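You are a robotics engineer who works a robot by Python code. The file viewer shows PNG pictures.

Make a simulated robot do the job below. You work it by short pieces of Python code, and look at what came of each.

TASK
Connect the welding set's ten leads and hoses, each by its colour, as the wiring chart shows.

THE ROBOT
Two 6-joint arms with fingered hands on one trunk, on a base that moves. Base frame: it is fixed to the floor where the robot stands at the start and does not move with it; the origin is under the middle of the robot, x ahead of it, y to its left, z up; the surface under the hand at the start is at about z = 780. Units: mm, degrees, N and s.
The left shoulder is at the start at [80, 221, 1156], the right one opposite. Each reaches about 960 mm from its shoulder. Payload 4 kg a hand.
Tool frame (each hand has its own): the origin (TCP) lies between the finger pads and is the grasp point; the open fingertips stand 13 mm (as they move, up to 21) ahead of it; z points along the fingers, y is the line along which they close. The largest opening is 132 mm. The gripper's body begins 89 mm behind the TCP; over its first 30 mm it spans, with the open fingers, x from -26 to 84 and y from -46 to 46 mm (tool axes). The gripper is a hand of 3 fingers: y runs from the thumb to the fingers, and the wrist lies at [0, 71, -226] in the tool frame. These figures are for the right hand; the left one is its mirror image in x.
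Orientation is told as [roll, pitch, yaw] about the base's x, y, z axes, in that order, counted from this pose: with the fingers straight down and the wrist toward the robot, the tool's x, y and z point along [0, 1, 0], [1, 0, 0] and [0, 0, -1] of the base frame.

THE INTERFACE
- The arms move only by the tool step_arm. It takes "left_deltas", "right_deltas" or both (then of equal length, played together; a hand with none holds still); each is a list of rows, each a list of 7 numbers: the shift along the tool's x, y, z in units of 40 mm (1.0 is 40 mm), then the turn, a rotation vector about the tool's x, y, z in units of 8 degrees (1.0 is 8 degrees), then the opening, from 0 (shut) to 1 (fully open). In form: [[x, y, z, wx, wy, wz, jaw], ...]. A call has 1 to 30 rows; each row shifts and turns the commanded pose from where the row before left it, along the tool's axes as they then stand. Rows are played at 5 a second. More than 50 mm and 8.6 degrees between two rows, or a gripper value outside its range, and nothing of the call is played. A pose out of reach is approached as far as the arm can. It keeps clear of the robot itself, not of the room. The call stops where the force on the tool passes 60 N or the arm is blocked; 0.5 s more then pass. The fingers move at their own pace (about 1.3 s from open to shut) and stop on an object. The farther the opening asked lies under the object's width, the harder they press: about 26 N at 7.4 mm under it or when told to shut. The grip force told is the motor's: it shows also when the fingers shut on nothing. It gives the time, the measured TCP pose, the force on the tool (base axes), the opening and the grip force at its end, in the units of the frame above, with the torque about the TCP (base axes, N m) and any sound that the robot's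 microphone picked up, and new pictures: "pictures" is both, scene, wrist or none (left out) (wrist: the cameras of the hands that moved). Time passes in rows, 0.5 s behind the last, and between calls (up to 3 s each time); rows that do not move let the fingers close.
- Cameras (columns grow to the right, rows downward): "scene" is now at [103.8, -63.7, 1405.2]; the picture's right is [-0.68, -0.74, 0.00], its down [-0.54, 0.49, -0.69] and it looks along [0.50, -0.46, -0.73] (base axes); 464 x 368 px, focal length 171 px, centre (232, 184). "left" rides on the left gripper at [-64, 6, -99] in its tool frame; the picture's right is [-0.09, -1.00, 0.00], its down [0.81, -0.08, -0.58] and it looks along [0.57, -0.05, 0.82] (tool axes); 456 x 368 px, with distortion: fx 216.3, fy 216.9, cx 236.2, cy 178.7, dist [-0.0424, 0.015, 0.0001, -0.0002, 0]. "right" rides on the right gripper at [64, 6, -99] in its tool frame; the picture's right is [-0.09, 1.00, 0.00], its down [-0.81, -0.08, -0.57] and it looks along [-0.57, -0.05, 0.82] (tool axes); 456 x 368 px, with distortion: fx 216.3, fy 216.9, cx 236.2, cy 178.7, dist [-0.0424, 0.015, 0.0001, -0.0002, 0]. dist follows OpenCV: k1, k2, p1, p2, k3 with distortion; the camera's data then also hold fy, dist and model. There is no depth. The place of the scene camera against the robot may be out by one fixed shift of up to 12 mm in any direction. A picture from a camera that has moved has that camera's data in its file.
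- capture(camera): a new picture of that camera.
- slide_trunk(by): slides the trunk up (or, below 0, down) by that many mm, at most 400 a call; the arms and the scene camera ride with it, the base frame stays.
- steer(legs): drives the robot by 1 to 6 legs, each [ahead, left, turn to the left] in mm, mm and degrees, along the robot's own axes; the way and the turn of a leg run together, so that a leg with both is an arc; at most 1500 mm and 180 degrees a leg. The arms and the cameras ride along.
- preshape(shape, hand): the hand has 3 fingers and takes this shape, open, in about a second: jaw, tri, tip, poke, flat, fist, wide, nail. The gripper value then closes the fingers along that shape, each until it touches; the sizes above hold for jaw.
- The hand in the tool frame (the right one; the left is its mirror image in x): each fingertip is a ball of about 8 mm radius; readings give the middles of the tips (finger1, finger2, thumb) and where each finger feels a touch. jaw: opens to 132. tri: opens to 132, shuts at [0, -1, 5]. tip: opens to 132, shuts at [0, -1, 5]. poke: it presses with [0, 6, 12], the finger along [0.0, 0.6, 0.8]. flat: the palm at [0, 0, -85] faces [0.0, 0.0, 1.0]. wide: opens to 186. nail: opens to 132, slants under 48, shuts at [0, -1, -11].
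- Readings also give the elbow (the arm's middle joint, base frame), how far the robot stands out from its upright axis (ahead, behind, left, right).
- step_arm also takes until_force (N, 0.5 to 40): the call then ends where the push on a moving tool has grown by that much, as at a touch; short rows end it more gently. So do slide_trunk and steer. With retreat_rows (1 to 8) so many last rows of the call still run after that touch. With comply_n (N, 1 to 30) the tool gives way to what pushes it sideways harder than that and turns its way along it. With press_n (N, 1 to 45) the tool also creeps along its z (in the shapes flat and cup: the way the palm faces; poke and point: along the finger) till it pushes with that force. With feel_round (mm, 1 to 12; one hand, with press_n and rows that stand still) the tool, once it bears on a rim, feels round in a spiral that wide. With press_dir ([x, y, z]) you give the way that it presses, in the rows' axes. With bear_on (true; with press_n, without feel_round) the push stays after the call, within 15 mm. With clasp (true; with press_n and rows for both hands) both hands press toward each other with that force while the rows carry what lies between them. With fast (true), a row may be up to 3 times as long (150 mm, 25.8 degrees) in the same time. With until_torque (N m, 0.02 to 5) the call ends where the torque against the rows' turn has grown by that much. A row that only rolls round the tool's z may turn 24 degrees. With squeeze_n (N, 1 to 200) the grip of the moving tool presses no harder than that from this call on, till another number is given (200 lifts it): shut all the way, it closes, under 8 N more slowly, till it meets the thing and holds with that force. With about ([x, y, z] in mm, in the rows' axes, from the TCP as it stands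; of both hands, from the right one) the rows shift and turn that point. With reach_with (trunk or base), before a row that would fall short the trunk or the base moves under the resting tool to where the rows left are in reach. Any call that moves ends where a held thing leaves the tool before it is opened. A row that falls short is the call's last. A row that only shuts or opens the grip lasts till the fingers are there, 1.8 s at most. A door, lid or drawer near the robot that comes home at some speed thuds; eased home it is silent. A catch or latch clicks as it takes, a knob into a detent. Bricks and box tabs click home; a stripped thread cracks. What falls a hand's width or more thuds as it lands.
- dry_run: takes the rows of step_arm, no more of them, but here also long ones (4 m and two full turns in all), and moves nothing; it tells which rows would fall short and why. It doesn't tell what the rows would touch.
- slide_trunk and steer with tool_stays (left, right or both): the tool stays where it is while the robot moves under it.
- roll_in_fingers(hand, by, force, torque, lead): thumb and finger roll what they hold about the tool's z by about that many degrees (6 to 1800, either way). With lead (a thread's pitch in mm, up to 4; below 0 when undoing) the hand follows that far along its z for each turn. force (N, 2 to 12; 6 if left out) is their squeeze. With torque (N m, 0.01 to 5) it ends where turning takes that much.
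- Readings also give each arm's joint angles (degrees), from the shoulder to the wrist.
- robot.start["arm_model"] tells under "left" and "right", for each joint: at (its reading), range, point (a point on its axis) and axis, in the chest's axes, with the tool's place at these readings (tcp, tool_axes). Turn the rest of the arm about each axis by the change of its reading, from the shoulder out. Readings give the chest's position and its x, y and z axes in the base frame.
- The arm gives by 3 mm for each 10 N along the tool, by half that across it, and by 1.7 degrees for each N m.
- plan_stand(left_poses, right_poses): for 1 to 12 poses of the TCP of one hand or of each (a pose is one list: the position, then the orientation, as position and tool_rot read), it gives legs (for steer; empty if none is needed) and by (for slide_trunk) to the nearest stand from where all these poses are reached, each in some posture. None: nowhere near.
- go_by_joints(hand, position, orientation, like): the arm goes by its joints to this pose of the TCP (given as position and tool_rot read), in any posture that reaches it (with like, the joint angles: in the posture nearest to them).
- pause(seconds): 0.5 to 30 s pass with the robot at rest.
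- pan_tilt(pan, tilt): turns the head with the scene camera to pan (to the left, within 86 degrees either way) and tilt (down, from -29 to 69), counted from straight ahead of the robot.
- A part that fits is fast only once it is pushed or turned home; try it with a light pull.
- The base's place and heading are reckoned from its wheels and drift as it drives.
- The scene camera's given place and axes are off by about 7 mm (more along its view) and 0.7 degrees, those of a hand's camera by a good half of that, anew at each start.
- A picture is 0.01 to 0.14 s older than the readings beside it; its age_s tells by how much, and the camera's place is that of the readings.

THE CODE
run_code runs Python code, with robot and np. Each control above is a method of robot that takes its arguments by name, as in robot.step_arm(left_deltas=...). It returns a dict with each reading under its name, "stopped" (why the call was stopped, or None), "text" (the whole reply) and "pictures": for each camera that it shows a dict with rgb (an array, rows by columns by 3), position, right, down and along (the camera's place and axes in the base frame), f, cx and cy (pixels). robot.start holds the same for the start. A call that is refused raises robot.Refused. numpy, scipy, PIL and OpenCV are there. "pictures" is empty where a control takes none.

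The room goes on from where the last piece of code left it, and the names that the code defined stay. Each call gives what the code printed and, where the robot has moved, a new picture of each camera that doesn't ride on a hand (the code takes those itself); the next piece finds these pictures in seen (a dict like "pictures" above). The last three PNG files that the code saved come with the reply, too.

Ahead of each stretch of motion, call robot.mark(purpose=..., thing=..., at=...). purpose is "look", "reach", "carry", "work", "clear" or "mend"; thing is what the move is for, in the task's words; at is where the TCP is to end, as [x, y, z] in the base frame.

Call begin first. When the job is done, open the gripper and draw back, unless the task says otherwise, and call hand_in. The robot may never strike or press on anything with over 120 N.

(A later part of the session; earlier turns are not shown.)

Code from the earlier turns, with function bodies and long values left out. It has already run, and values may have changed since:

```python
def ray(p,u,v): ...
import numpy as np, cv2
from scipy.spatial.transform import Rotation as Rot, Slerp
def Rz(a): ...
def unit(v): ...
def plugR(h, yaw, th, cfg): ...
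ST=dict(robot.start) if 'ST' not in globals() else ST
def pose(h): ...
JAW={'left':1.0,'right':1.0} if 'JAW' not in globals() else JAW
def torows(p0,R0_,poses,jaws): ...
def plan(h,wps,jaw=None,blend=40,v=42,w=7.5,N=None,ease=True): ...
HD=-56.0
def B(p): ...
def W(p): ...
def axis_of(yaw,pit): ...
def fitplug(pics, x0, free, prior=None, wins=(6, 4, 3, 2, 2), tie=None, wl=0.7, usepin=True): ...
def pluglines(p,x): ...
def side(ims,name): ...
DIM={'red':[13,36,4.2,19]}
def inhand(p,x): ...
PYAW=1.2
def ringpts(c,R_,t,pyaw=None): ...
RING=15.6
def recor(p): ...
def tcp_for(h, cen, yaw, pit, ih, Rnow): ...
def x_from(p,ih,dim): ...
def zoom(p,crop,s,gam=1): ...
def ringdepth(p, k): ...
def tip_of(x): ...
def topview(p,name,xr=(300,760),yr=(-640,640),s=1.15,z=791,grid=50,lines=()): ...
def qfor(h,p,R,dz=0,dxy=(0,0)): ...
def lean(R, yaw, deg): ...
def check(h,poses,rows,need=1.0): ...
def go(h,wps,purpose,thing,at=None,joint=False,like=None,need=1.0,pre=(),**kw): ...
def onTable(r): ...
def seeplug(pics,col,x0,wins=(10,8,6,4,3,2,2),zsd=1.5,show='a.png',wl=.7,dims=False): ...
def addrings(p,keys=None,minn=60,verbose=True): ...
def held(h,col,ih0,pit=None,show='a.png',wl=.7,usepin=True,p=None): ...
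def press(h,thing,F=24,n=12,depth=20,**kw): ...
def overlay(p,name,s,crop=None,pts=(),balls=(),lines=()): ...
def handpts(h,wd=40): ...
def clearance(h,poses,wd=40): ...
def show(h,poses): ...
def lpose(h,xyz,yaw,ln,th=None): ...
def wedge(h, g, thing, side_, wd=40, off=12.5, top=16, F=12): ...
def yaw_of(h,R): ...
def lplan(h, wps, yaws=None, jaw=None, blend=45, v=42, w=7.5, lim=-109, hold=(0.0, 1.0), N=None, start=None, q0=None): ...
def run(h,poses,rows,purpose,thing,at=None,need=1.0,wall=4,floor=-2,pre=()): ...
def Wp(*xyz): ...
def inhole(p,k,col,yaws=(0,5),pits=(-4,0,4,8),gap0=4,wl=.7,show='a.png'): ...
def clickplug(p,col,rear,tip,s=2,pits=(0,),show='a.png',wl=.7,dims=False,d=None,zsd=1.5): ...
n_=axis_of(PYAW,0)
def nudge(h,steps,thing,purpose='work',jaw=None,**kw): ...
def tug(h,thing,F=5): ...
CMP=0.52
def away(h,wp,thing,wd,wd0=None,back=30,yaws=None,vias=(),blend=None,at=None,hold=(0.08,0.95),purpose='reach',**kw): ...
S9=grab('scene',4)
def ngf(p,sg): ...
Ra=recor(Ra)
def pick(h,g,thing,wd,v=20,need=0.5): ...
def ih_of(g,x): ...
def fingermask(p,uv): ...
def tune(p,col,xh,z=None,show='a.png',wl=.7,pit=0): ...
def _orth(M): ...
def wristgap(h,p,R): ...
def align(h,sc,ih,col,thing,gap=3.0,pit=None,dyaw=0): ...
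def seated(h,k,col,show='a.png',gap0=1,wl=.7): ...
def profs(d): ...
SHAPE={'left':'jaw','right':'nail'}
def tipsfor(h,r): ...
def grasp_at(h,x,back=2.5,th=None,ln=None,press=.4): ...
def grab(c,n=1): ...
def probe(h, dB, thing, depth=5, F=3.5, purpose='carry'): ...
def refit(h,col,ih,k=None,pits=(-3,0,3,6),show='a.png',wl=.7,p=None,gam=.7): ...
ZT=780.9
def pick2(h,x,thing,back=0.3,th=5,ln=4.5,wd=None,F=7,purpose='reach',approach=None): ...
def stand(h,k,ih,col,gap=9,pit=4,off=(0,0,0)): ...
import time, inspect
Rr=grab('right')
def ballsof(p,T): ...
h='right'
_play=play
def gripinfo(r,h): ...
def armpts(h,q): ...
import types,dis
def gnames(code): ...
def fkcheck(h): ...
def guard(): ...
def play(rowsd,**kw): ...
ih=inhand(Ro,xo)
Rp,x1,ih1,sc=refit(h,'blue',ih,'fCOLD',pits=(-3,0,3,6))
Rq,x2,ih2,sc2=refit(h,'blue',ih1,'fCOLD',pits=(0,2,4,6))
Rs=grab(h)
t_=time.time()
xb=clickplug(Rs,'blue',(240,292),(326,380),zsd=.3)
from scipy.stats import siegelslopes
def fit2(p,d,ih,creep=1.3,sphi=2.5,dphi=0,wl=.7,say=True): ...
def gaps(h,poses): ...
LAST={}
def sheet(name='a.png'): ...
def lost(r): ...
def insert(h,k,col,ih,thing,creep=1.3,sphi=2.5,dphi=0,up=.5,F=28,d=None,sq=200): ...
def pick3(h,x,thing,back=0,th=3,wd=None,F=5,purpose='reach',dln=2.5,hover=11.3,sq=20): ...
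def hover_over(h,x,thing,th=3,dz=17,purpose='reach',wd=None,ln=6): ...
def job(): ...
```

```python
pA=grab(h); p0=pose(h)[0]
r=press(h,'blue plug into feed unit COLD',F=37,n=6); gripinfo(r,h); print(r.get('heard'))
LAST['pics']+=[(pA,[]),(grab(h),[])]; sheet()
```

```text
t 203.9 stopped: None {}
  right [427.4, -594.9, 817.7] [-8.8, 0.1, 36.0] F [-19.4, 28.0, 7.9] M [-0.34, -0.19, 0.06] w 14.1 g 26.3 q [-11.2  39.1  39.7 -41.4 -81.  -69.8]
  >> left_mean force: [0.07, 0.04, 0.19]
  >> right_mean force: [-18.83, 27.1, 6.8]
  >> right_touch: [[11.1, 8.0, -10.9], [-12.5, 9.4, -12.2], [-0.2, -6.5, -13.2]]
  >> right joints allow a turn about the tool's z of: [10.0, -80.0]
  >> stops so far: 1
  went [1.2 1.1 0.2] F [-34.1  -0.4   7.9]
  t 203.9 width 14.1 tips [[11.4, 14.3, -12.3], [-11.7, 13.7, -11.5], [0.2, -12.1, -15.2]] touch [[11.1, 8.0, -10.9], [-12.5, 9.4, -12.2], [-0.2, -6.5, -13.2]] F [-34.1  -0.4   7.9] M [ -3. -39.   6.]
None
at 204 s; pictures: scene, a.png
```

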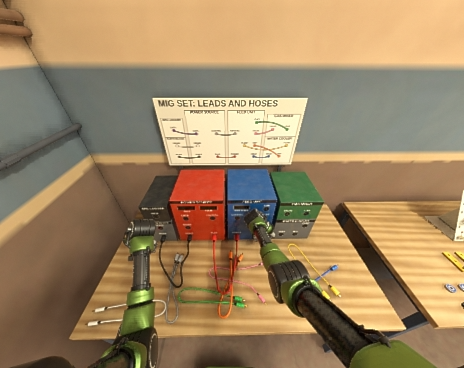

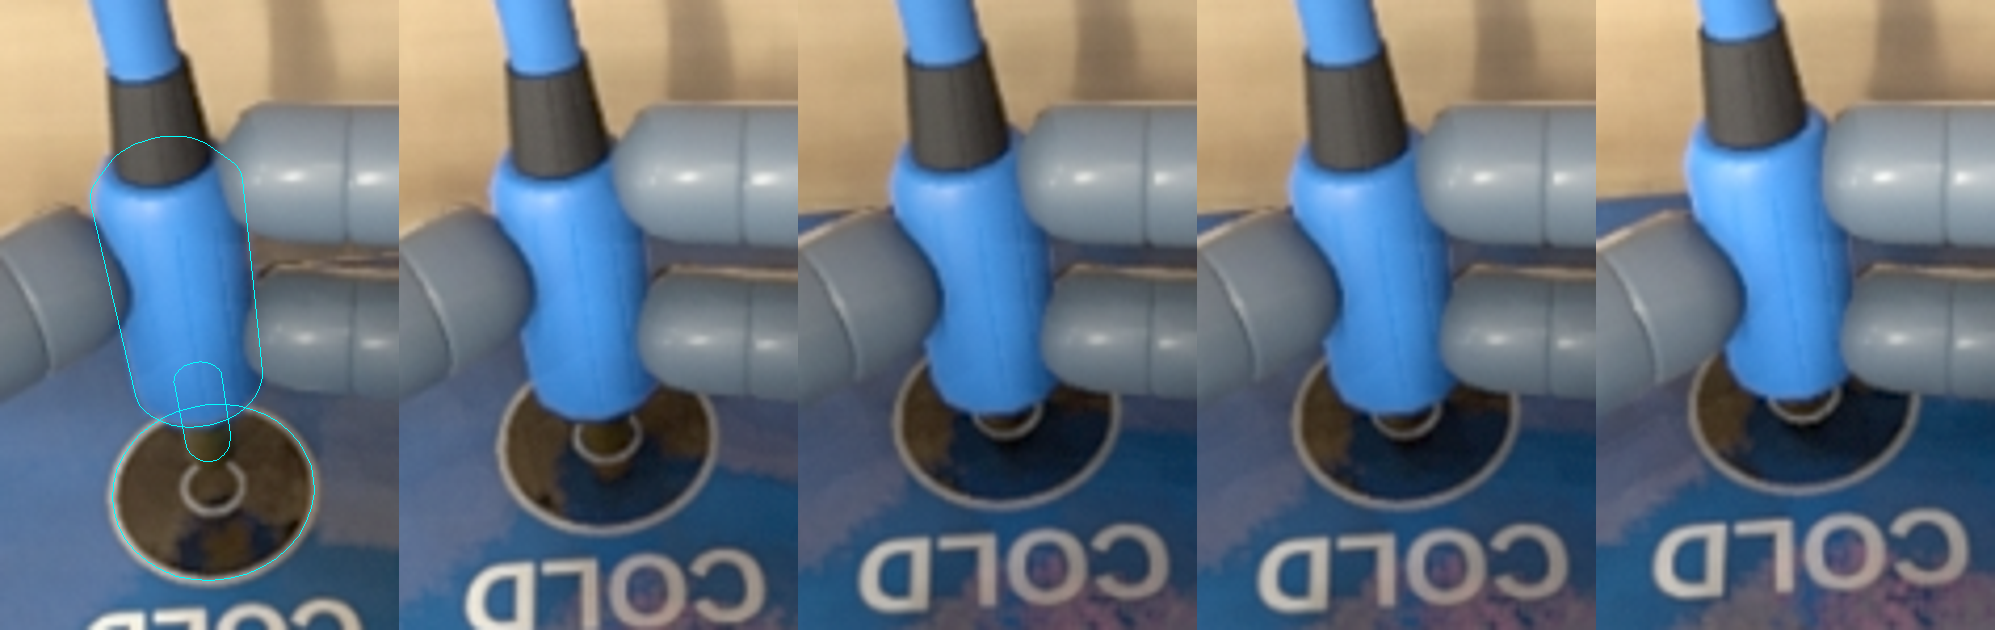

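```python
pB=grab(h); x,sc=inhole(pB,'fCOLD','blue',yaws=(0,),pits=(0,3,6,9),gap0=6); print(wristgap(h,*pose(h)),B(pose(h)[0]),sc)
```

```text
err 0.13 gap 5.0 yaw 3.9 pitch 14.2 middle off [-2.2 -5.7] [ 1.4 -1.4 -6.5]
  err 0.17 gap 5.6 yaw 3.4 pitch 12.7 middle off [-2.2 -5.2] [ 1.8 -1.4 -7.2]
  err 0.19 gap 5.4 yaw 3.5 pitch 13.0 middle off [-2.2 -5.3] [ 1.7 -1.4 -7. ]
  err 0.19 gap 5.3 yaw 3.7 pitch 13.5 middle off [-2.2 -5.5] [ 1.6 -1.4 -6.9]
(np.float64(10.902349143994137), np.float64(1041.4661144023394)) [ 698.9 -170.6  818.6] [ 719.2 -169.9  830.6]
at 204 s; pictures: a.png
```

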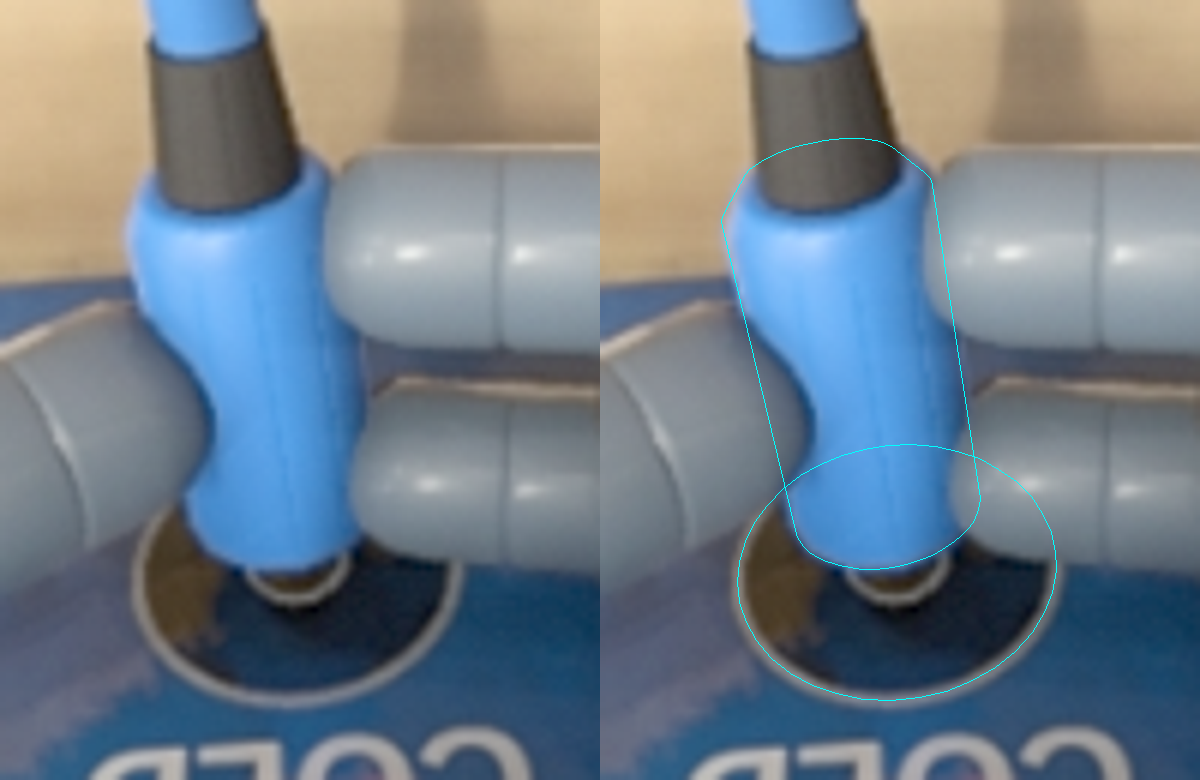

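```python
def regrip_open(h,thing,wd,shift,keep=3):
    Fb=Rz(-HD)@np.array(ST[h+'_ft_force']); p0,R_=pose(h); nb=Rz(-HD)@axis_of(PYAW,0); un=-nb*CMP*max(0,-Fb@nb-keep)+np.array([0,0,.3*Fb[2]])
    f=lambda s,j:list(R_.T@(Rz(HD)@np.array(s,float))/40)+[0,0,0,j]
    rows=[f(un*.6,0),f(un*.4,0),f([0,0,0],0),f([0,0,0],wd/132),f(np.array(shift)*.5-nb*CMP*keep,wd/132),f(np.array(shift)*.5,wd/132)]
    robot.mark(purpose='mend',thing=thing,at=(p0+Rz(HD)@np.array(shift,float)).round().tolist()); r=play({h:rows}); print('  went',Rz(-HD)@(pose(h)[0]-p0)); return r
r=regrip_open(h,'blue plug, grip anew at the socket',25,[-6,0,-3.5])
pC=grab(h); x,sc=inhole(pC,'fCOLD','blue',yaws=(0,5),pits=(0,4,8,12),gap0=6); print(B(pose(h)[0]),sc,x)
```

```text
t 206.1 stopped: None {}
  right [422.8, -588.1, 818.2] [-9.2, -0.2, 36.0] F [-1.0, -0.1, -0.4] M [-0.01, -0.01, 0.01] w 25.2 g 0.0 q [-11.5  34.4  48.6 -41.  -83.8 -71.9]
  >> right joints allow a turn about the tool's z of: [40.0, -80.0]
  >> stops so far: 1
  went [-9.6  1.  -0.4]
  err 0.19 gap 5.1 yaw 7.2 pitch 8.0 middle off [-3.8 -3.2] [-8.3 -3.3 -8. ]
  err 0.20 gap 5.0 yaw 7.3 pitch 8.2 middle off [-3.8 -3.2] [-8.3 -3.4 -7.9]
  err 0.20 gap 5.0 yaw 7.3 pitch 8.5 middle off [-3.8 -3.3] [-8.3 -3.4 -7.9]
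  err 0.21 gap 5.0 yaw 7.3 pitch 8.5 middle off [-3.8 -3.3] [-8.3 -3.4 -7.9]
  err 0.22 gap 5.0 yaw 7.3 pitch 8.5 middle off [-3.8 -3.3] [-8.3 -3.4 -7.9]
[ 690.1 -170.4  817.4] [ 719.7 -169.8  829.7] [ 697.1 -173.6  826.6    9.4    8.     8.9   35.     3.4   15.9]
at 206 s; pictures: scene, a.png
```

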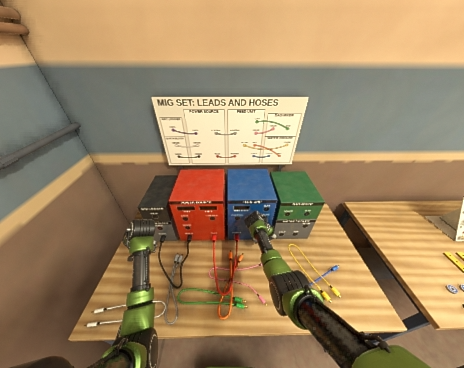

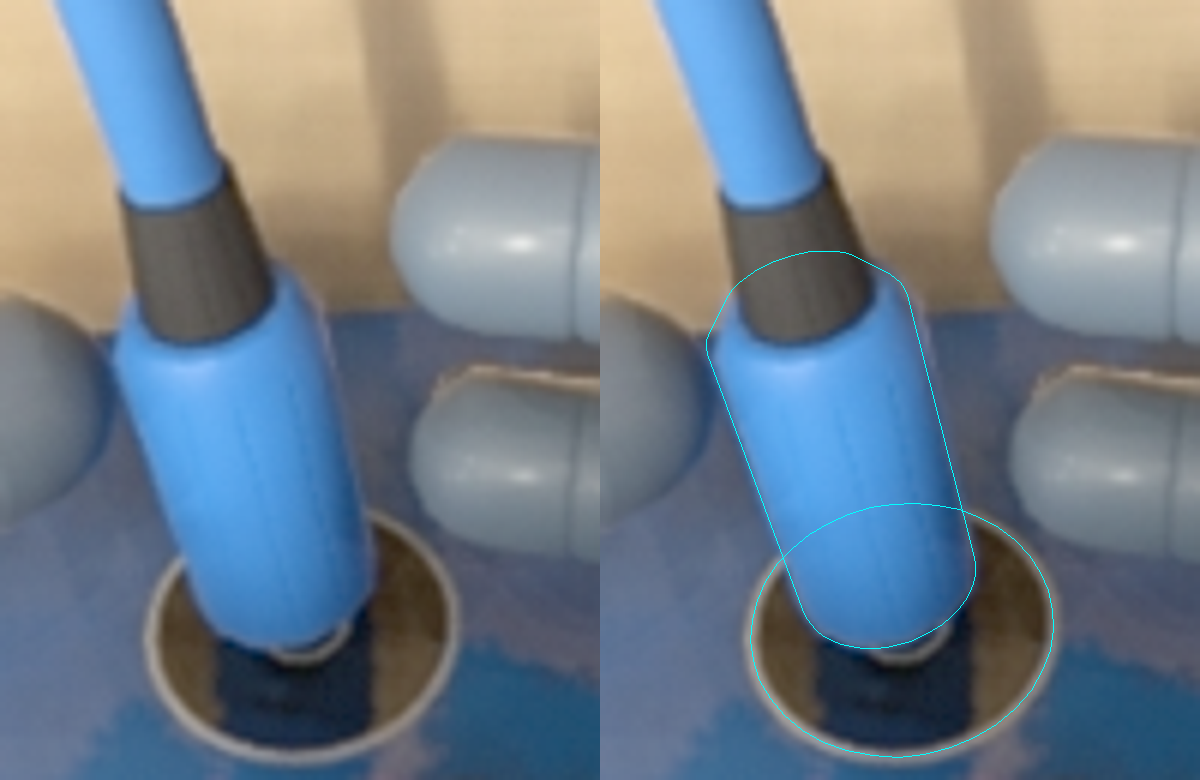

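```python
def press2(h,thing,F=30,n=7,up=7,**kw):
    nn=axis_of(PYAW,up); p0,R_=pose(h); robot.mark(purpose='work',thing=thing,at=(p0+5*nn).round().tolist())
    r=play({h:[[0,0,0,0,0,0,0]]*n},press_n=F,press_dir=(R_.T@nn).tolist(),**kw); print('  went',Rz(-HD)@(pose(h)[0]-p0),'heard',r.get('heard')); gripinfo(r,h); return r
def rehome(h,x,sc,col,thing,back=2.5,thend=8.5,F=32,deep=2,lev=1.0,d=None):
    d=DIM[col] if d is None else d; xx=x.copy(); xx[3]=PYAW+.25*(x[3]-PYAW); L=np.linalg.norm(x[:2]-sc[:2]); xx[1]=sc[1]-L*np.sin(np.radians(xx[3]))
    g=grasp_at(h,xx,back=back,th=thend-lev,ln=0); g[0][2]-=deep; wd=JAW[h]*132
    poses,rows=plan(h,[g],jaw=JAW[h],v=10,w=3.5); rows+=[[0,0,0,0,0,0,0]]; ih=ih_of(g,xx)
    g2=tcp_for(h,W(sc+[0,0,.3])-axis_of(PYAW,lev)*(L-.7),PYAW,lev,ih,g[1]); p2,_=plan(h,[g2],N=3); 
    p2=[(g[0]+(g2[0]-g[0])*t,Slerp([0,1],Rot.from_matrix([g[1],g2[1]]))(t).as_matrix()) for t in (.35,.75,1)]
    rows+=[[0,0,0,0,0,0,0]]+torows(g[0],g[1],p2,[0]*3); print('  wrist gap at home %.0f'%wristgap(h,g2[0]+6*axis_of(PYAW,0),g2[1])[0],B(g[0]),B(g2[0]))
    robot.mark(purpose='mend',thing=thing,at=g2[0].round().tolist()); r=play({h:rows},squeeze_n=200); gripinfo(r,h); LAST['pics'].append((grab(h),[]))
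    r=press2(h,thing,F=F); LAST['pics'].append((grab(h),[])); return r
r=rehome(h,x,sc,'blue','blue plug into feed unit COLD'); sheet()
```

```text
wrist gap at home 9 [ 696.3 -171.4  812.6] [ 695.  -170.7  815.8]
t 209.2 stopped: None {}
  right [422.9, -590.6, 814.3] [-8.4, -0.2, 36.3] F [-0.6, 2.5, -4.9] M [-0.03, -0.05, 0.12] w 10.5 g 25.9 q [-11.4  35.8  45.6 -41.1 -82.9 -71.6]
  >> right_touch: [[8.0, 6.2, -17.1], [-12.3, 9.3, -13.9], [-0.4, -7.1, -17.1]]
  >> right joints allow a turn about the tool's z of: [30.0, -80.0]
  >> stops so far: 1
  t 209.2 width 10.5 tips [[12.4, 9.6, -12.3], [-11.6, 14.2, -11.0], [0.1, -12.3, -13.7]] touch [[8.0, 6.2, -17.1], [-12.3, 9.3, -13.9], [-0.4, -7.1, -17.1]] F [-2.4  0.9 -4.9] M [ 2. -5. 12.]
t 211.1 stopped: None {}
  right [428.5, -603.0, 806.6] [-7.9, 0.0, 36.3] F [-14.1, 14.4, -17.3] M [-0.33, -0.3, 0.21] w 1.4 g 26.0 q [-11.   41.3  34.5 -41.7 -78.8 -68.5]
  >> left_mean force: [0.1, 0.1, 0.07]
  >> right_mean force: [-10.98, 12.94, -12.69]
  >> right_touch: [[10.2, 4.1, -18.9], [-12.3, 6.7, -14.3], [-1.1, -2.8, -19.3]]
  >> right joints allow a turn about the tool's z of: [10.0, -80.0]
  >> stops so far: 1
  went [12.6 -2.5 -7.2] heard None
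  t 211.1 width 1.4 tips [[11.7, 1.9, -14.5], [-12.4, 10.1, -10.8], [-0.9, -6.6, -15.0]] touch [[10.2, 4.1, -18.9], [-12.3, 6.7, -14.3], [-1.1, -2.8, -19.3]] F [-19.8  -3.6 -17.3] M [  6. -44.  21.]
at 211 s; pictures: scene, a.png
```

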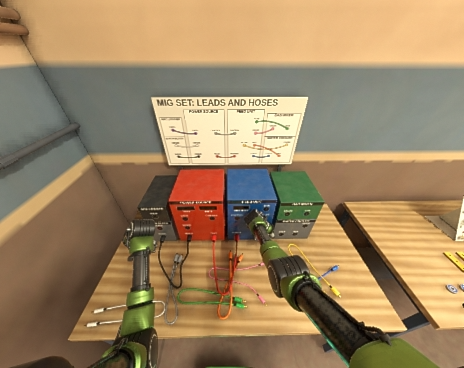

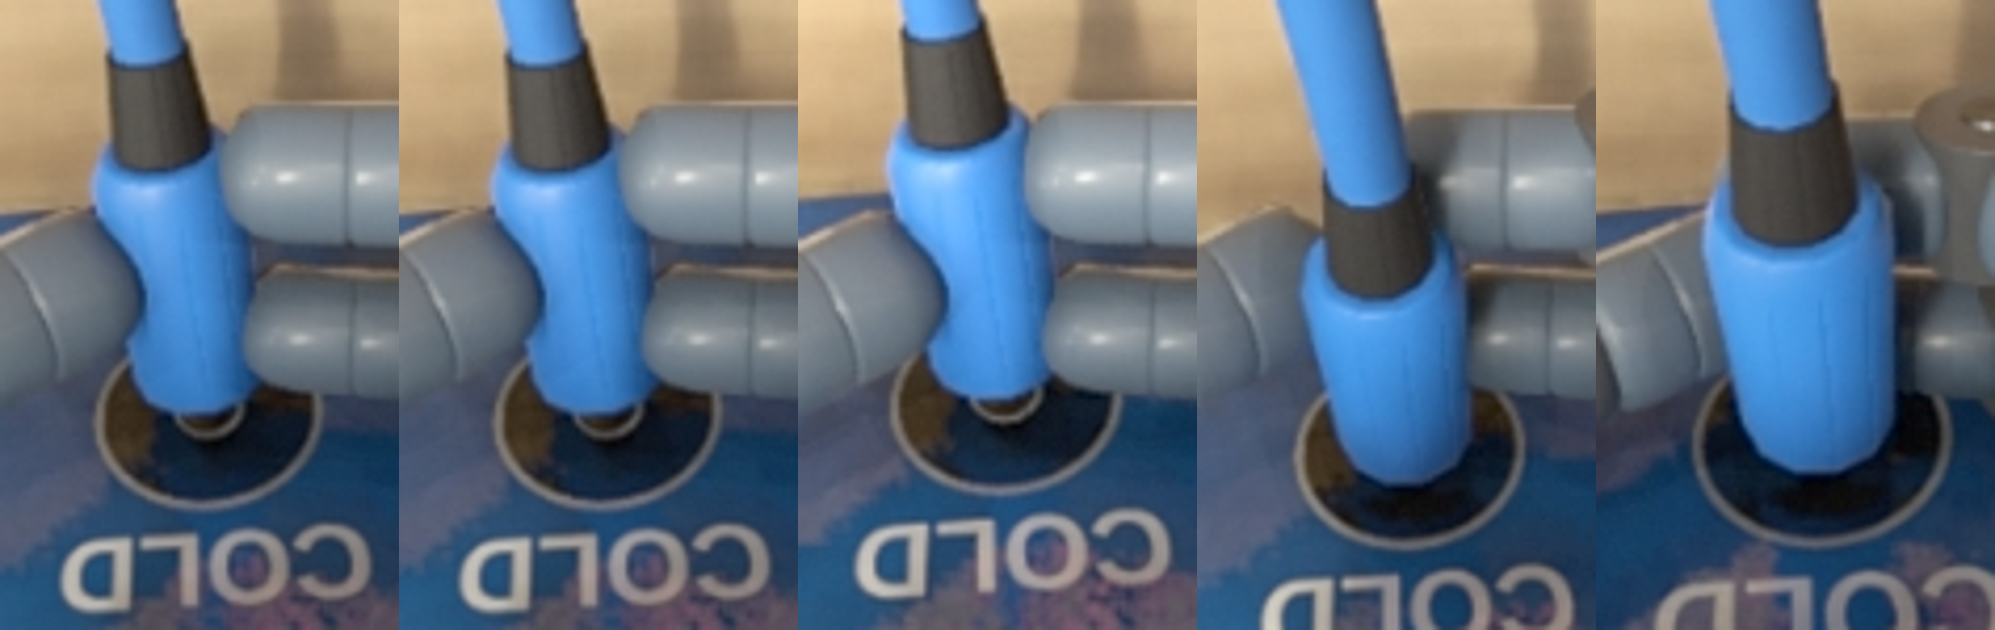

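```python
def brows(h,steps):
    R_=pose(h)[1]; return [list(R_.T@(Rz(HD)@np.array(s[:3],float))/40)+[0,0,0,s[3]/132] for s in steps]
robot.mark(purpose='mend',thing='blue plug, grip anew at the socket',at=W([695,-170,817]).round().tolist())
r=play({h:brows(h,[(-8,0,-6,0),(-4,0,-2,30),(-4,0,1,30),(-4,0,4,30),(0,0,1,30)])}); gripinfo(r,h)
pD=grab(h); x,sc=inhole(pD,'fCOLD','blue',yaws=(0,5),pits=(-4,0,4,8),gap0=3); print(B(pose(h)[0]),sc,x)
def cmp_(ps,name='b.png'): side([zoom(p_,(190,115,290,255),5,.7) for p_ in ps],name)
cmp_([pC,pD])
```

```text
t 212.7 stopped: None {}
  right [426.0, -592.0, 815.3] [-8.4, -0.1, 36.1] F [0.8, 0.1, 0.4] M [-0.02, 0.01, -0.01] w 32.8 g 0.0 q [-11.4  36.5  44.7 -41.1 -82.9 -71.3]
  >> right joints allow a turn about the tool's z of: [30.0, -80.0]
  >> stops so far: 1
  t 212.7 width 32.8 tips [[12.3, 24.3, -10.8], [-11.6, 23.6, -11.5], [-0.1, -25.8, -11.5]] touch None F [0.4 0.7 0.4] M [-2. -1. -1.]
  err 0.13 gap 6.7 yaw 4.3 pitch -3.7 middle off [-3.6  0.6] [ -1.8  -3.8 -13.9]
  err 0.16 gap 6.4 yaw 6.3 pitch 1.4 middle off [-4.  -0.7] [ -1.9  -4.2 -12.6]
  err 0.18 gap 6.0 yaw 7.5 pitch 4.5 middle off [-4.2 -1.6] [ -2.1  -4.5 -11.7]
  err 0.19 gap 5.9 yaw 7.6 pitch 4.5 middle off [-4.3 -1.7] [ -2.2  -4.5 -11.5]
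  err 0.20 gap 5.9 yaw 7.6 pitch 4.7 middle off [-4.3 -1.7] [ -2.2  -4.5 -11.6]
[ 695.3 -168.9  815.8] [ 719.3 -169.2  829.3] [ 695.1 -172.7  829.8    6.4   -3.7    8.9   35.     3.4   15.9]
at 213 s; pictures: scene, a.png, b.png
```

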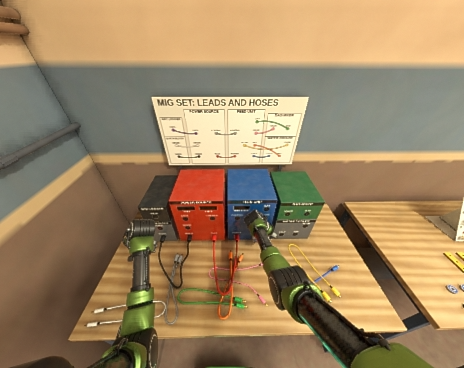

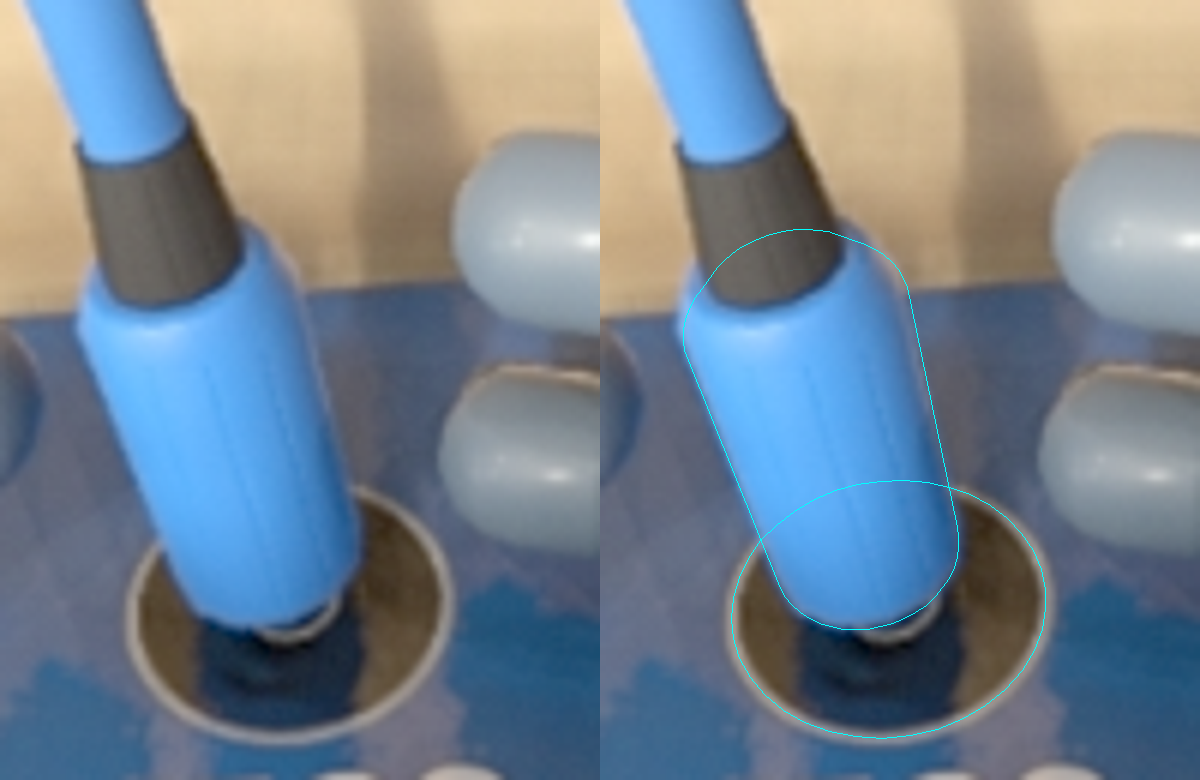

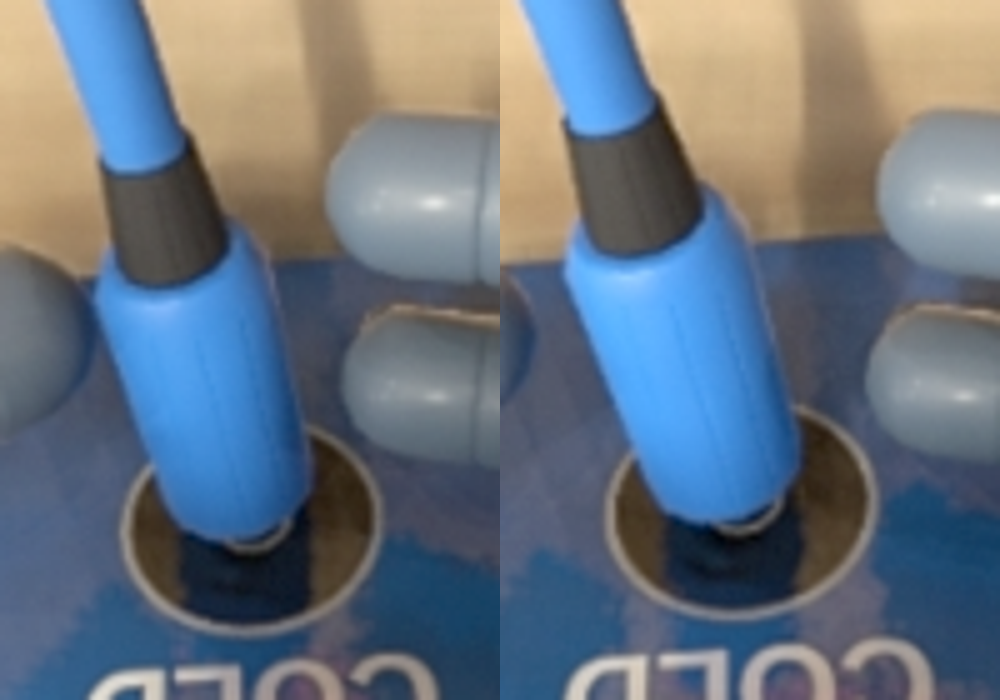

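```python
robot.mark(purpose='work',thing='blue plug into feed unit COLD',at=W([701,-169,817]).round().tolist())
r=play({h:brows(h,[(0,0,.5,0),(0,0,0,0),(0.5,0,1,0)])},squeeze_n=200); gripinfo(r,h); LAST['pics'].append((grab(h),[]))
assert r[h+'_gripper_width']>13.3
r=press2(h,'blue plug into feed unit COLD',F=32); LAST['pics'].append((grab(h),[])); sheet()
```

```text
t 214.5 stopped: None {}
  right [427.5, -591.2, 816.4] [-8.4, -0.2, 36.1] F [-2.2, 0.6, 0.2] M [0.05, -0.02, 0.02] w 14.3 g 25.8 q [-11.5  36.6  44.6 -41.1 -83.  -71.4]
  >> right_touch: [[9.6, 4.7, -11.9], [-12.2, 7.2, -10.9], [0.2, -12.6, -13.5]]
  >> right joints allow a turn about the tool's z of: [30.0, -80.0]
  >> stops so far: 1
  t 214.5 width 14.3 tips [[12.3, 9.5, -12.1], [-11.5, 12.2, -10.6], [0.3, -17.8, -14.2]] touch [[9.6, 4.7, -11.9], [-12.2, 7.2, -10.9], [0.2, -12.6, -13.5]] F [-1.7 -1.5  0.2] M [4. 3. 2.]
t 216.3 stopped: None {'heard': 'snap'}
  right [432.7, -599.3, 815.0] [-8.1, 0.2, 36.1] F [-15.1, 26.6, 0.8] M [-0.32, -0.19, -0.02] w 14.8 g 26.3 q [-11.4  41.7  34.8 -41.5 -79.9 -68.7]
  >> left_mean force: [0.0, -0.06, -0.2]
  >> right_mean force: [-10.54, 17.41, 0.0]
  >> right_touch: [[10.9, 5.5, -12.5], [-12.2, 6.8, -11.7], [0.0, -10.7, -12.9]]
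  >> right joints allow a turn about the tool's z of: [10.0, -80.0]
  >> heard: snap
  >> stops so far: 1
  went [ 9.   1.1 -1.4] heard snap
  t 216.3 width 14.8 tips [[12.1, 11.1, -12.2], [-11.5, 12.2, -10.6], [-0.4, -16.7, -14.6]] touch [[10.9, 5.5, -12.5], [-12.2, 6.8, -11.7], [0.0, -10.7, -12.9]] F [-30.5   2.4   0.8] M [ -2. -37.  -2.]
at 216 s; pictures: scene, a.png
```

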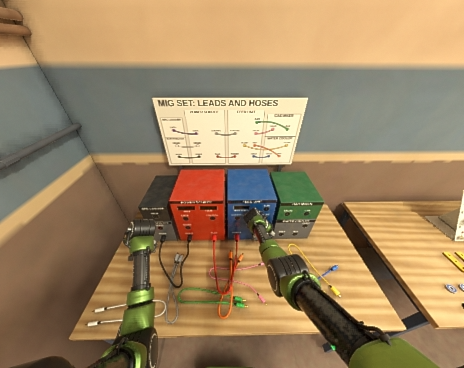

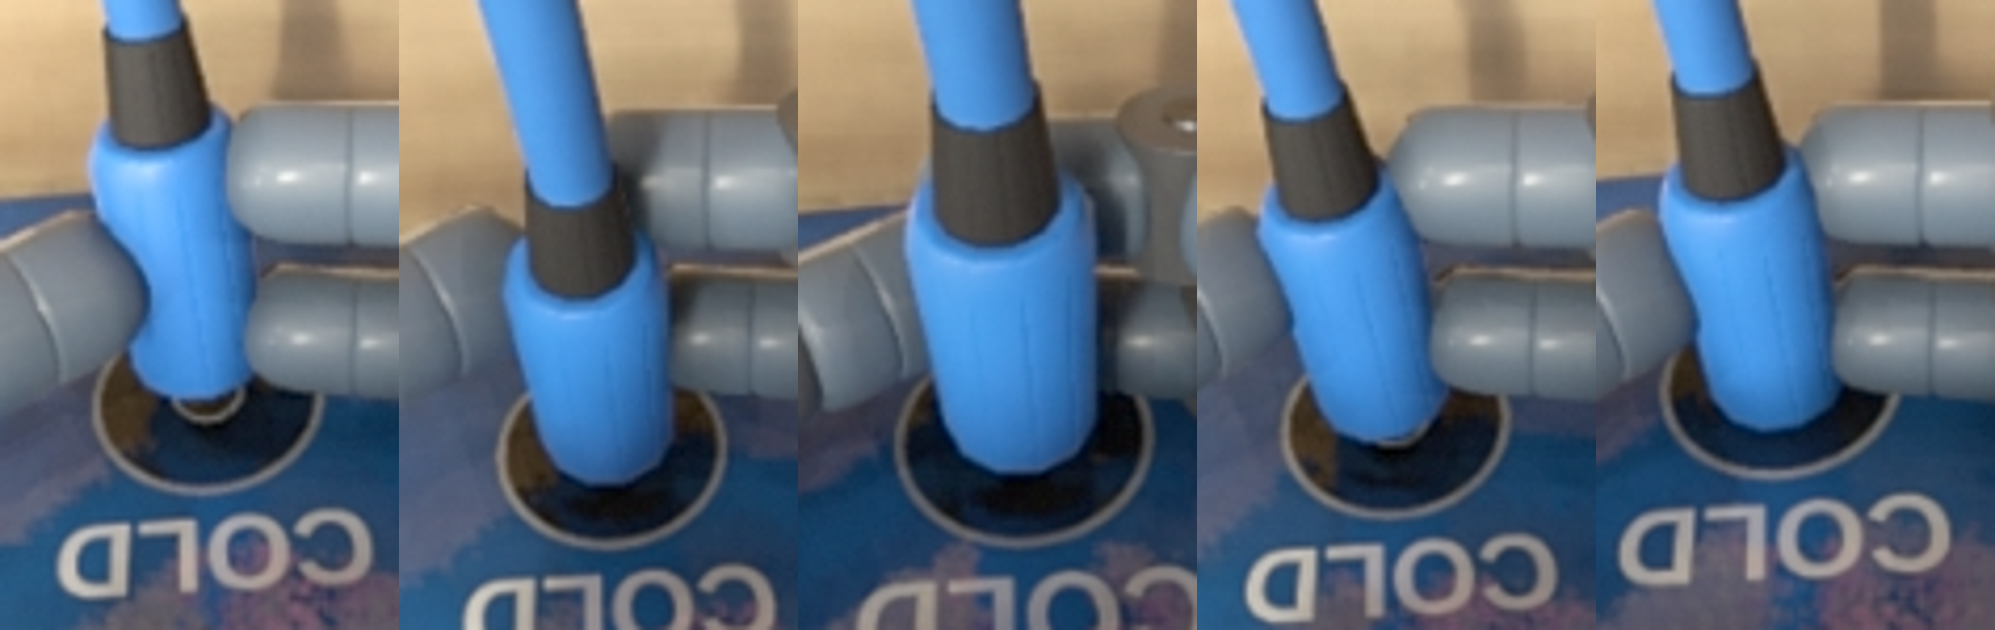

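```python
def tug2(h,thing,F=5,cmp=.43):
    nn=axis_of(PYAW,0); p0,R_=pose(h); push=-np.array(ST[h+'_ft_force'])@nn; d=cmp*(push+F); v=-axis_of(PYAW,5)
    robot.mark(purpose='work',thing=thing+', light pull to check',at=(p0-2*nn).round().tolist())
    r=play({h:[list(R_.T@v*d*k/40)+[0,0,0,0] for k in (.5,.35,.15,0)]}); Fb=Rz(-HD)@np.array(r[h+'_ft_force'])
    print('  pull: commanded %.1f, went'%d,Rz(-HD)@(pose(h)[0]-p0),'F',Fb,'width',r[h+'_gripper_width']); return r,Fb[0]
r,Fp=tug2(h,'blue plug in feed unit COLD')
seated(h,'fCOLD','blue',show='b.png'); S=grab('scene'); topview(S,'a.png')
```

```text
t 217.1 stopped: None {}
  right [433.2, -598.8, 816.9] [-8.5, 0.0, 36.2] F [3.1, -1.2, -3.5] M [0.05, 0.05, 0.0] w 14.4 g 25.3 q [-11.4  38.5  41.4 -41.2 -81.9 -70.5]
  >> right_touch: [[10.5, 6.0, -11.9], [-12.2, 8.0, -11.2], [0.2, -11.4, -14.4]]
  >> right joints allow a turn about the tool's z of: [20.0, -80.0]
  >> stops so far: 1
  pull: commanded 15.2, went [-0.6  0.8  1.1] F [ 2.7  1.9 -3.5] width 14.4
  gap to panel 7.9 yaw -3.1 err 0.45 socket [ 719.5 -170.   829.7] in hand [  8.1  -1.3 -14.1]
at 217 s; pictures: scene, b.png, a.png
```

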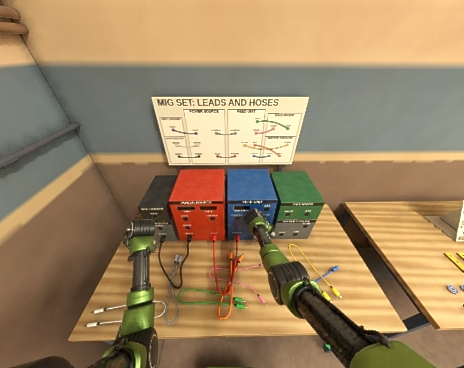

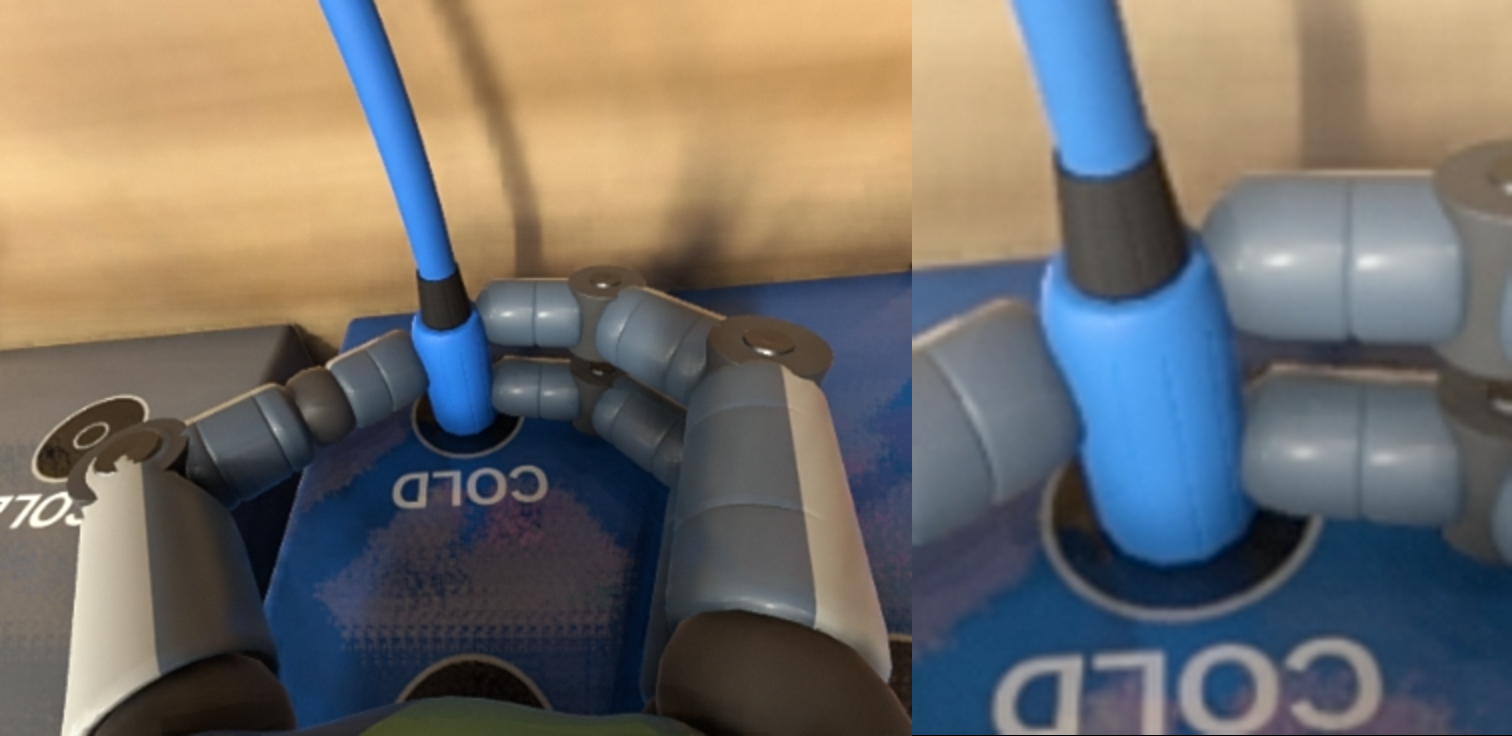

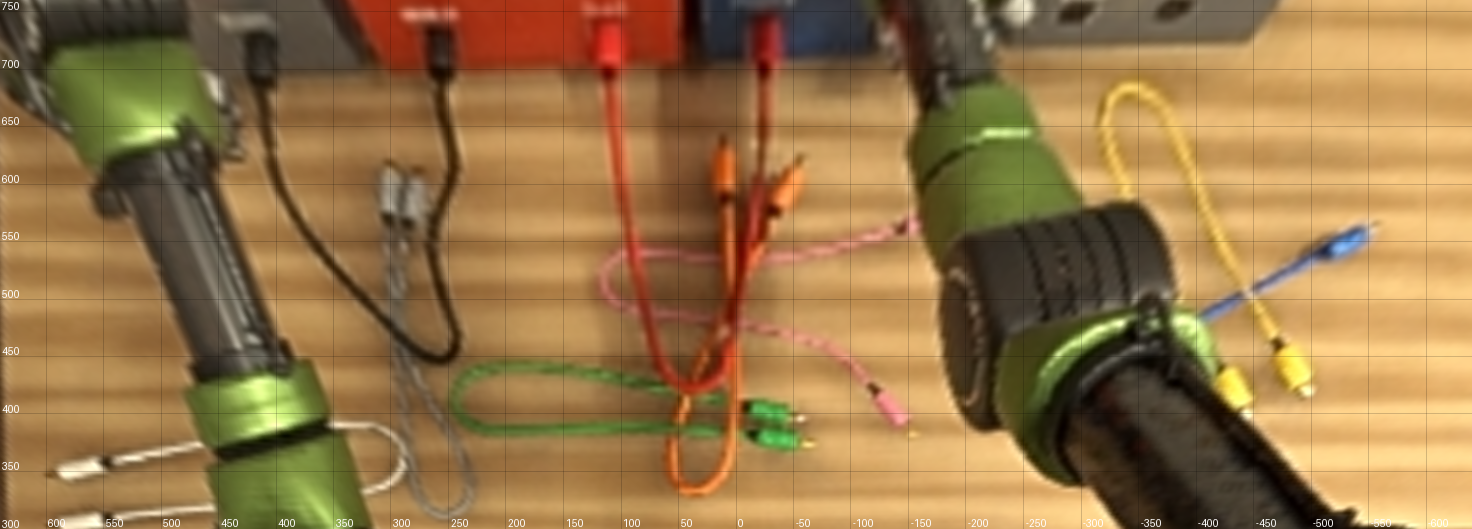

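```python
side([overlay(Ra,None,2),zoom(S,(280,225,360,315),8)],'a.png')
```

```text
at 217 s; pictures: a.png
```

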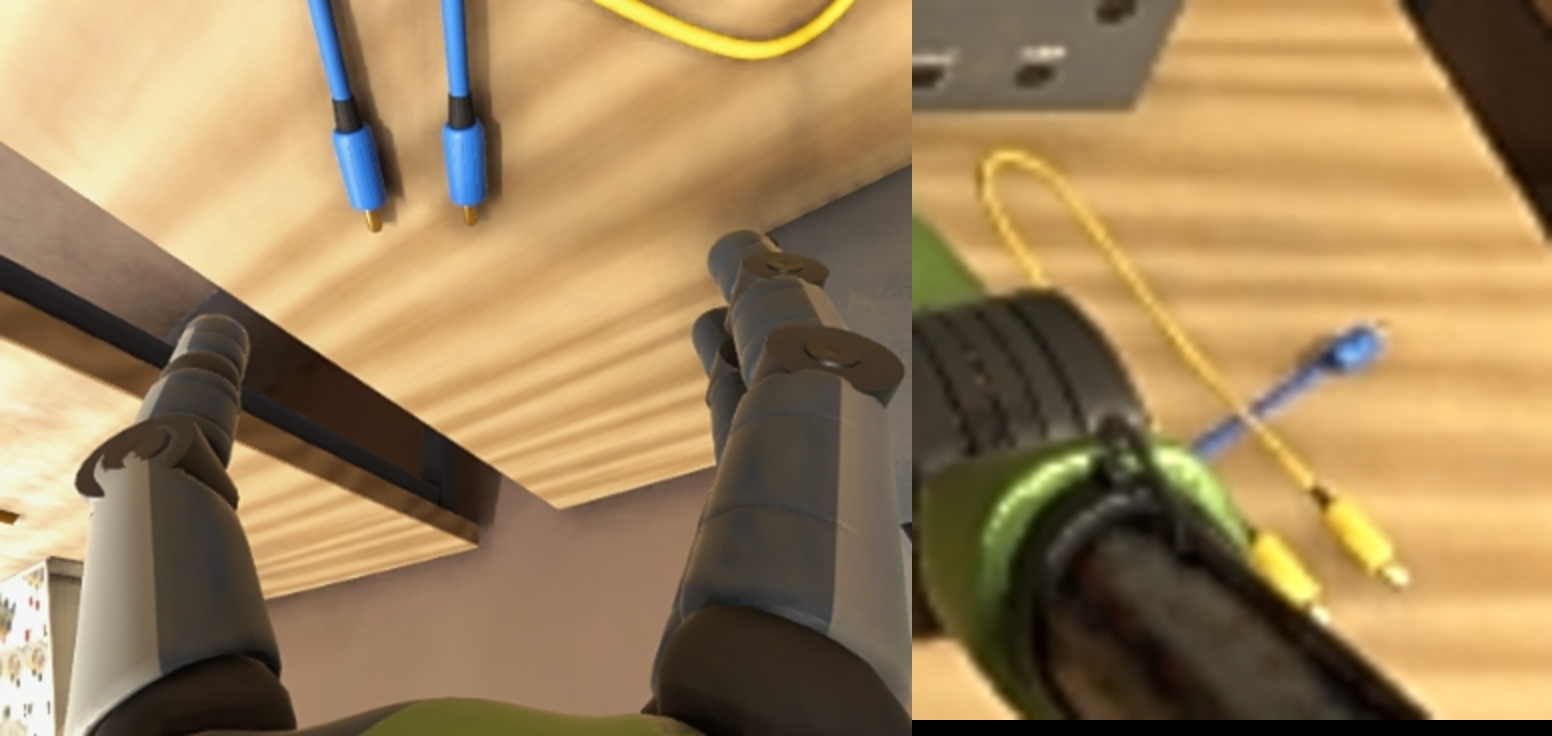

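```python
topview(S9,'b.png',yr=(-640,100),s=1.5)
for th_ in (3,):
  for yw in (-70,-64):
    SHAPE[h]='nail'; print(yw,[ (dz,qfor(h,*lpose(h,[545,-540,781],yw,6,th_),dz)) for dz in (-50,0,50)])
xs=np.r_[545,-540,789.7,-66,0,DIM['blue']]
st=stand(h,'cCOLD',LAST['ih'],'blue',gap=7,pit=5); print(B(st[0]),qfor(h,*st),wristgap(h,st[0]+24*n_,st[1]))
print([i.argval for i in dis.get_instructions(lplan) if i.opname in('LOAD_CONST','LOAD_GLOBAL','LOAD_ATTR','KW_NAMES')])
```

```text
-70 [(-50, (9.1, array([  31.,   34.,   52.,  -28., -106.,  -52.]))), (0, (19.4, array([ 31.,  38.,  36., -27., -96., -47.]))), (50, (-99, None))]
-64 [(-50, (11.3, array([  30.,   33.,   54.,  -30., -104.,  -58.]))), (0, (21.0, array([ 30.,  37.,  39., -29., -94., -52.]))), (50, (-99, None))]
[ 684.6 -284.3  814.4] (36.9, array([ -0.,  32.,  52., -41., -78., -82.])) (np.float64(10.308472303559071), np.float64(1037.803104448286))
['pose', 'dense', -1, 1, 'np', 'r_', 0, 'np', 'cumsum', 'np', 'linalg', 'norm', 'np', 'diff', 0, ('axis',), 1, ('axis',), -1, 'np', 'linspace', 0, 1, 49, 'np', 'array', 'range', 3, 'np', 'interp', None, None, 'T', 'yaw_of', 'yaw_of', 360, 'round', 0, 360, 360, 'round', 1, 360, 180, 360, 180, 'np', 'clip', 0, 1, 0, 0, 1, 0.6, 0.4, 3, 2, 'Slerp', 0, 1, 'Rot', 'from_matrix', 'Rz', 'Rz', 'as_matrix', 'zip', 'Rz', 'chestT', 'joints', 'np', 'zeros', 'len', 0, 'range', 1, 'len', 1, 'max', 0, 8, 70, 'ik', 'T', 'T', 'lean', 4, 2, 70, 'max', 0, 'int', 'argmax', 'np', 'r_', 'np', 'maximum', 'accumulate', None, 1, 'np', 'maximum', 'accumulate', None, -1, None, None, -1, 'range', 60, 'copy', 'np', 'maximum', None, -2, 2, 1, -1, 2, None, 4, 1, -1, 1, -1, 'Rot', 'from_matrix', 'np', 'array', 'zip', 0.001, 'lean', 'sample', 'np', 'array', -1, 0, 'float', -1, 'print', '  max lean %.0f', 'max',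 ' ', ('end',), 'torows', 'JAW', 'len']
at 217 s; pictures: b.png
```

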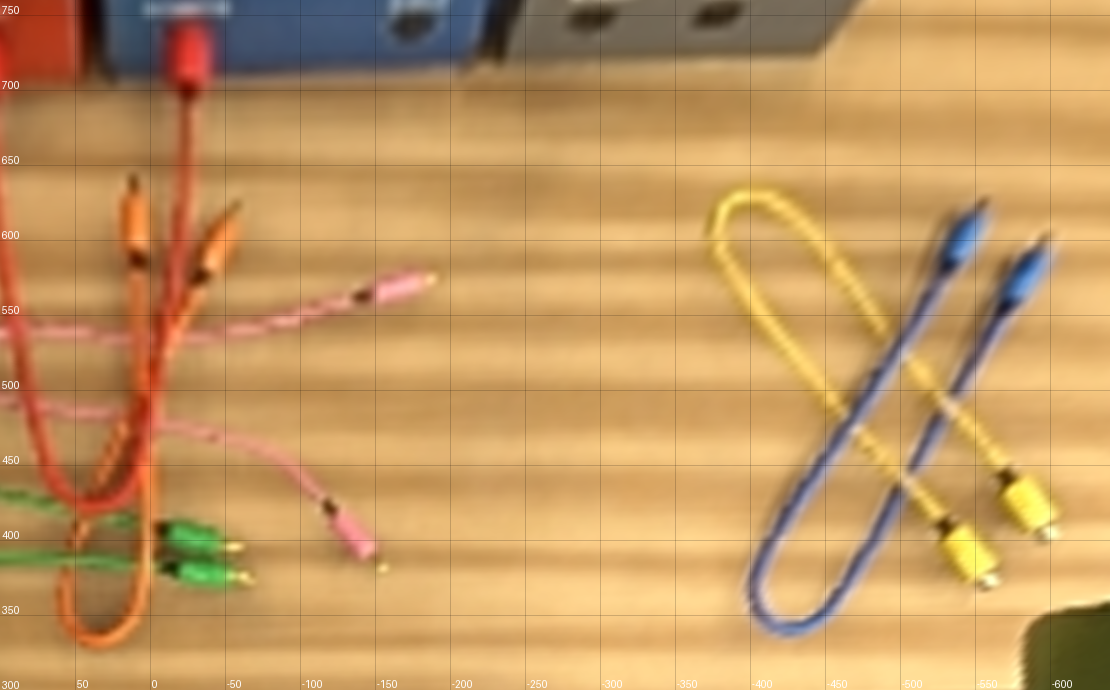

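```python
r=away(h,(W([528,-492,880]),None),'blue plug, second end',28,wd0=34,back=40,yaws=(None,-58) if False else None,at=W([545,-540,781]).round().tolist()) if False else None
def away2(h,wp,thing,wd,wd0=34,back=38,vias=(),blend=None,at=None,hold=(0.08,0.95),purpose='reach',dry=False,yaws=None,cmp=.43,**kw):
    p0,R_=pose(h); n=axis_of(PYAW,0); F=np.array(ST[h+'_ft_force']); pc=p0-cmp*F*(np.linalg.norm(F)>2.5)
    w1=(p0-R_[:,2]*back-n*25,None)
    poses,rows=lplan(h,[w1]+list(vias)+[wp],yaws=yaws,jaw=wd/132,blend=blend or [25]+[70]*len(vias),hold=hold,start=(pc,R_),**kw)
    for rw in rows[:2]: rw[6]=wd0/132
    print('  wrist gap %.0f'%gaps(h,poses))
    if dry: show(h,poses); return poses
    return run(h,poses,rows,purpose,thing,at=at,pre=[[0,0,0,0,0,0,wd0/132]],wall=-6)
wp=lpose(h,[526,-490,880],-60,6,3)
ps=away2(h,wp,'blue plug, second end',28,dry=True)
```

```text
max lean 20   wrist gap 24
[[ 689  664  647  631  617  604  592  581  569  554  537  529  527  526  526]
 [-169 -189 -226 -261 -292 -320 -346 -370 -397 -429 -467 -484 -487 -489 -490]
 [ 836  856  859  862  864  867  869  870  873  875  878  880  880  880  880]
 [  -8   -8   -8   -7   -6   -6   -5   -5   -4   -4   -3   -3   -3   -3   -3]
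 [   0    0   -1   -2   -4   -7  -11  -16  -20  -24  -26  -22  -14   -9   -6]
 [  92   88   81   74   67   60   54   48   43   36   31   30   30   30   30]
 [   7   25   33   40   47   59   75   91  104  121  139  146  143  122  113]
 [  12   12   12   12   12   12   12    4    4    4    4    4    4   12   12]
 [  40   61   64   67   70   70   70   70   70   71   73   77   80   83   84]]
at 217 s; pictures: none, as the robot has not moved
```

```python
pE=grab(h)
def inplane(p,u,v,x):
    d=p['R'].T@ray(p,u,v); o=p['R'].T@(p['position']-p['tcp']); return o+d*(x-o[0])/d[0]
for nm,u,v,x_ in [('DIP cap',603/2,283/2,20),('PIP cap',768/2,343/2,23),('PIP outer',833/2,358/2,22),('thumb IP ball',322/2,403/2,0),('thumb MP cap',130/2,447/2,11),('thumb MP outer',68/2,490/2,11),('thumb under',215/2,403/2,0),('finger under',690/2,312/2,12)]:
    print(nm,inplane(pE,u,v,x_))
print('jaw'); 
for nm,u,v,x_ in [('DIP cap',556/2,272/2,20),('PIP cap',676/2,337/2,23),('thumb IP ball',385/2,362/2,0),('thumb MP cap',247/2,415/2,11)]:
    print(nm,inplane(Rr,u,v,x_))
```

```text
Traceback (most recent call last):
  File "code128", line 5, in <module>
    print(nm,inplane(pE,u,v,x_))
             ~~~~~~~^^^^^^^^^^^
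  File "code128", line 3, in inplane
    d=p['R'].T@ray(p,u,v); o=p['R'].T@(p['position']-p['tcp']); return o+d*(x-o[0])/d[0]
      ~~~~~~~~^~~~~~~~~~~
ValueError: matmul: Input operand 1 has a mismatch in its core dimension 0, with gufunc signature (n?,k),(k,m?)->(n?,m?) (size 2 is different from 3)
at 217 s; pictures: none, as the robot has not moved
```

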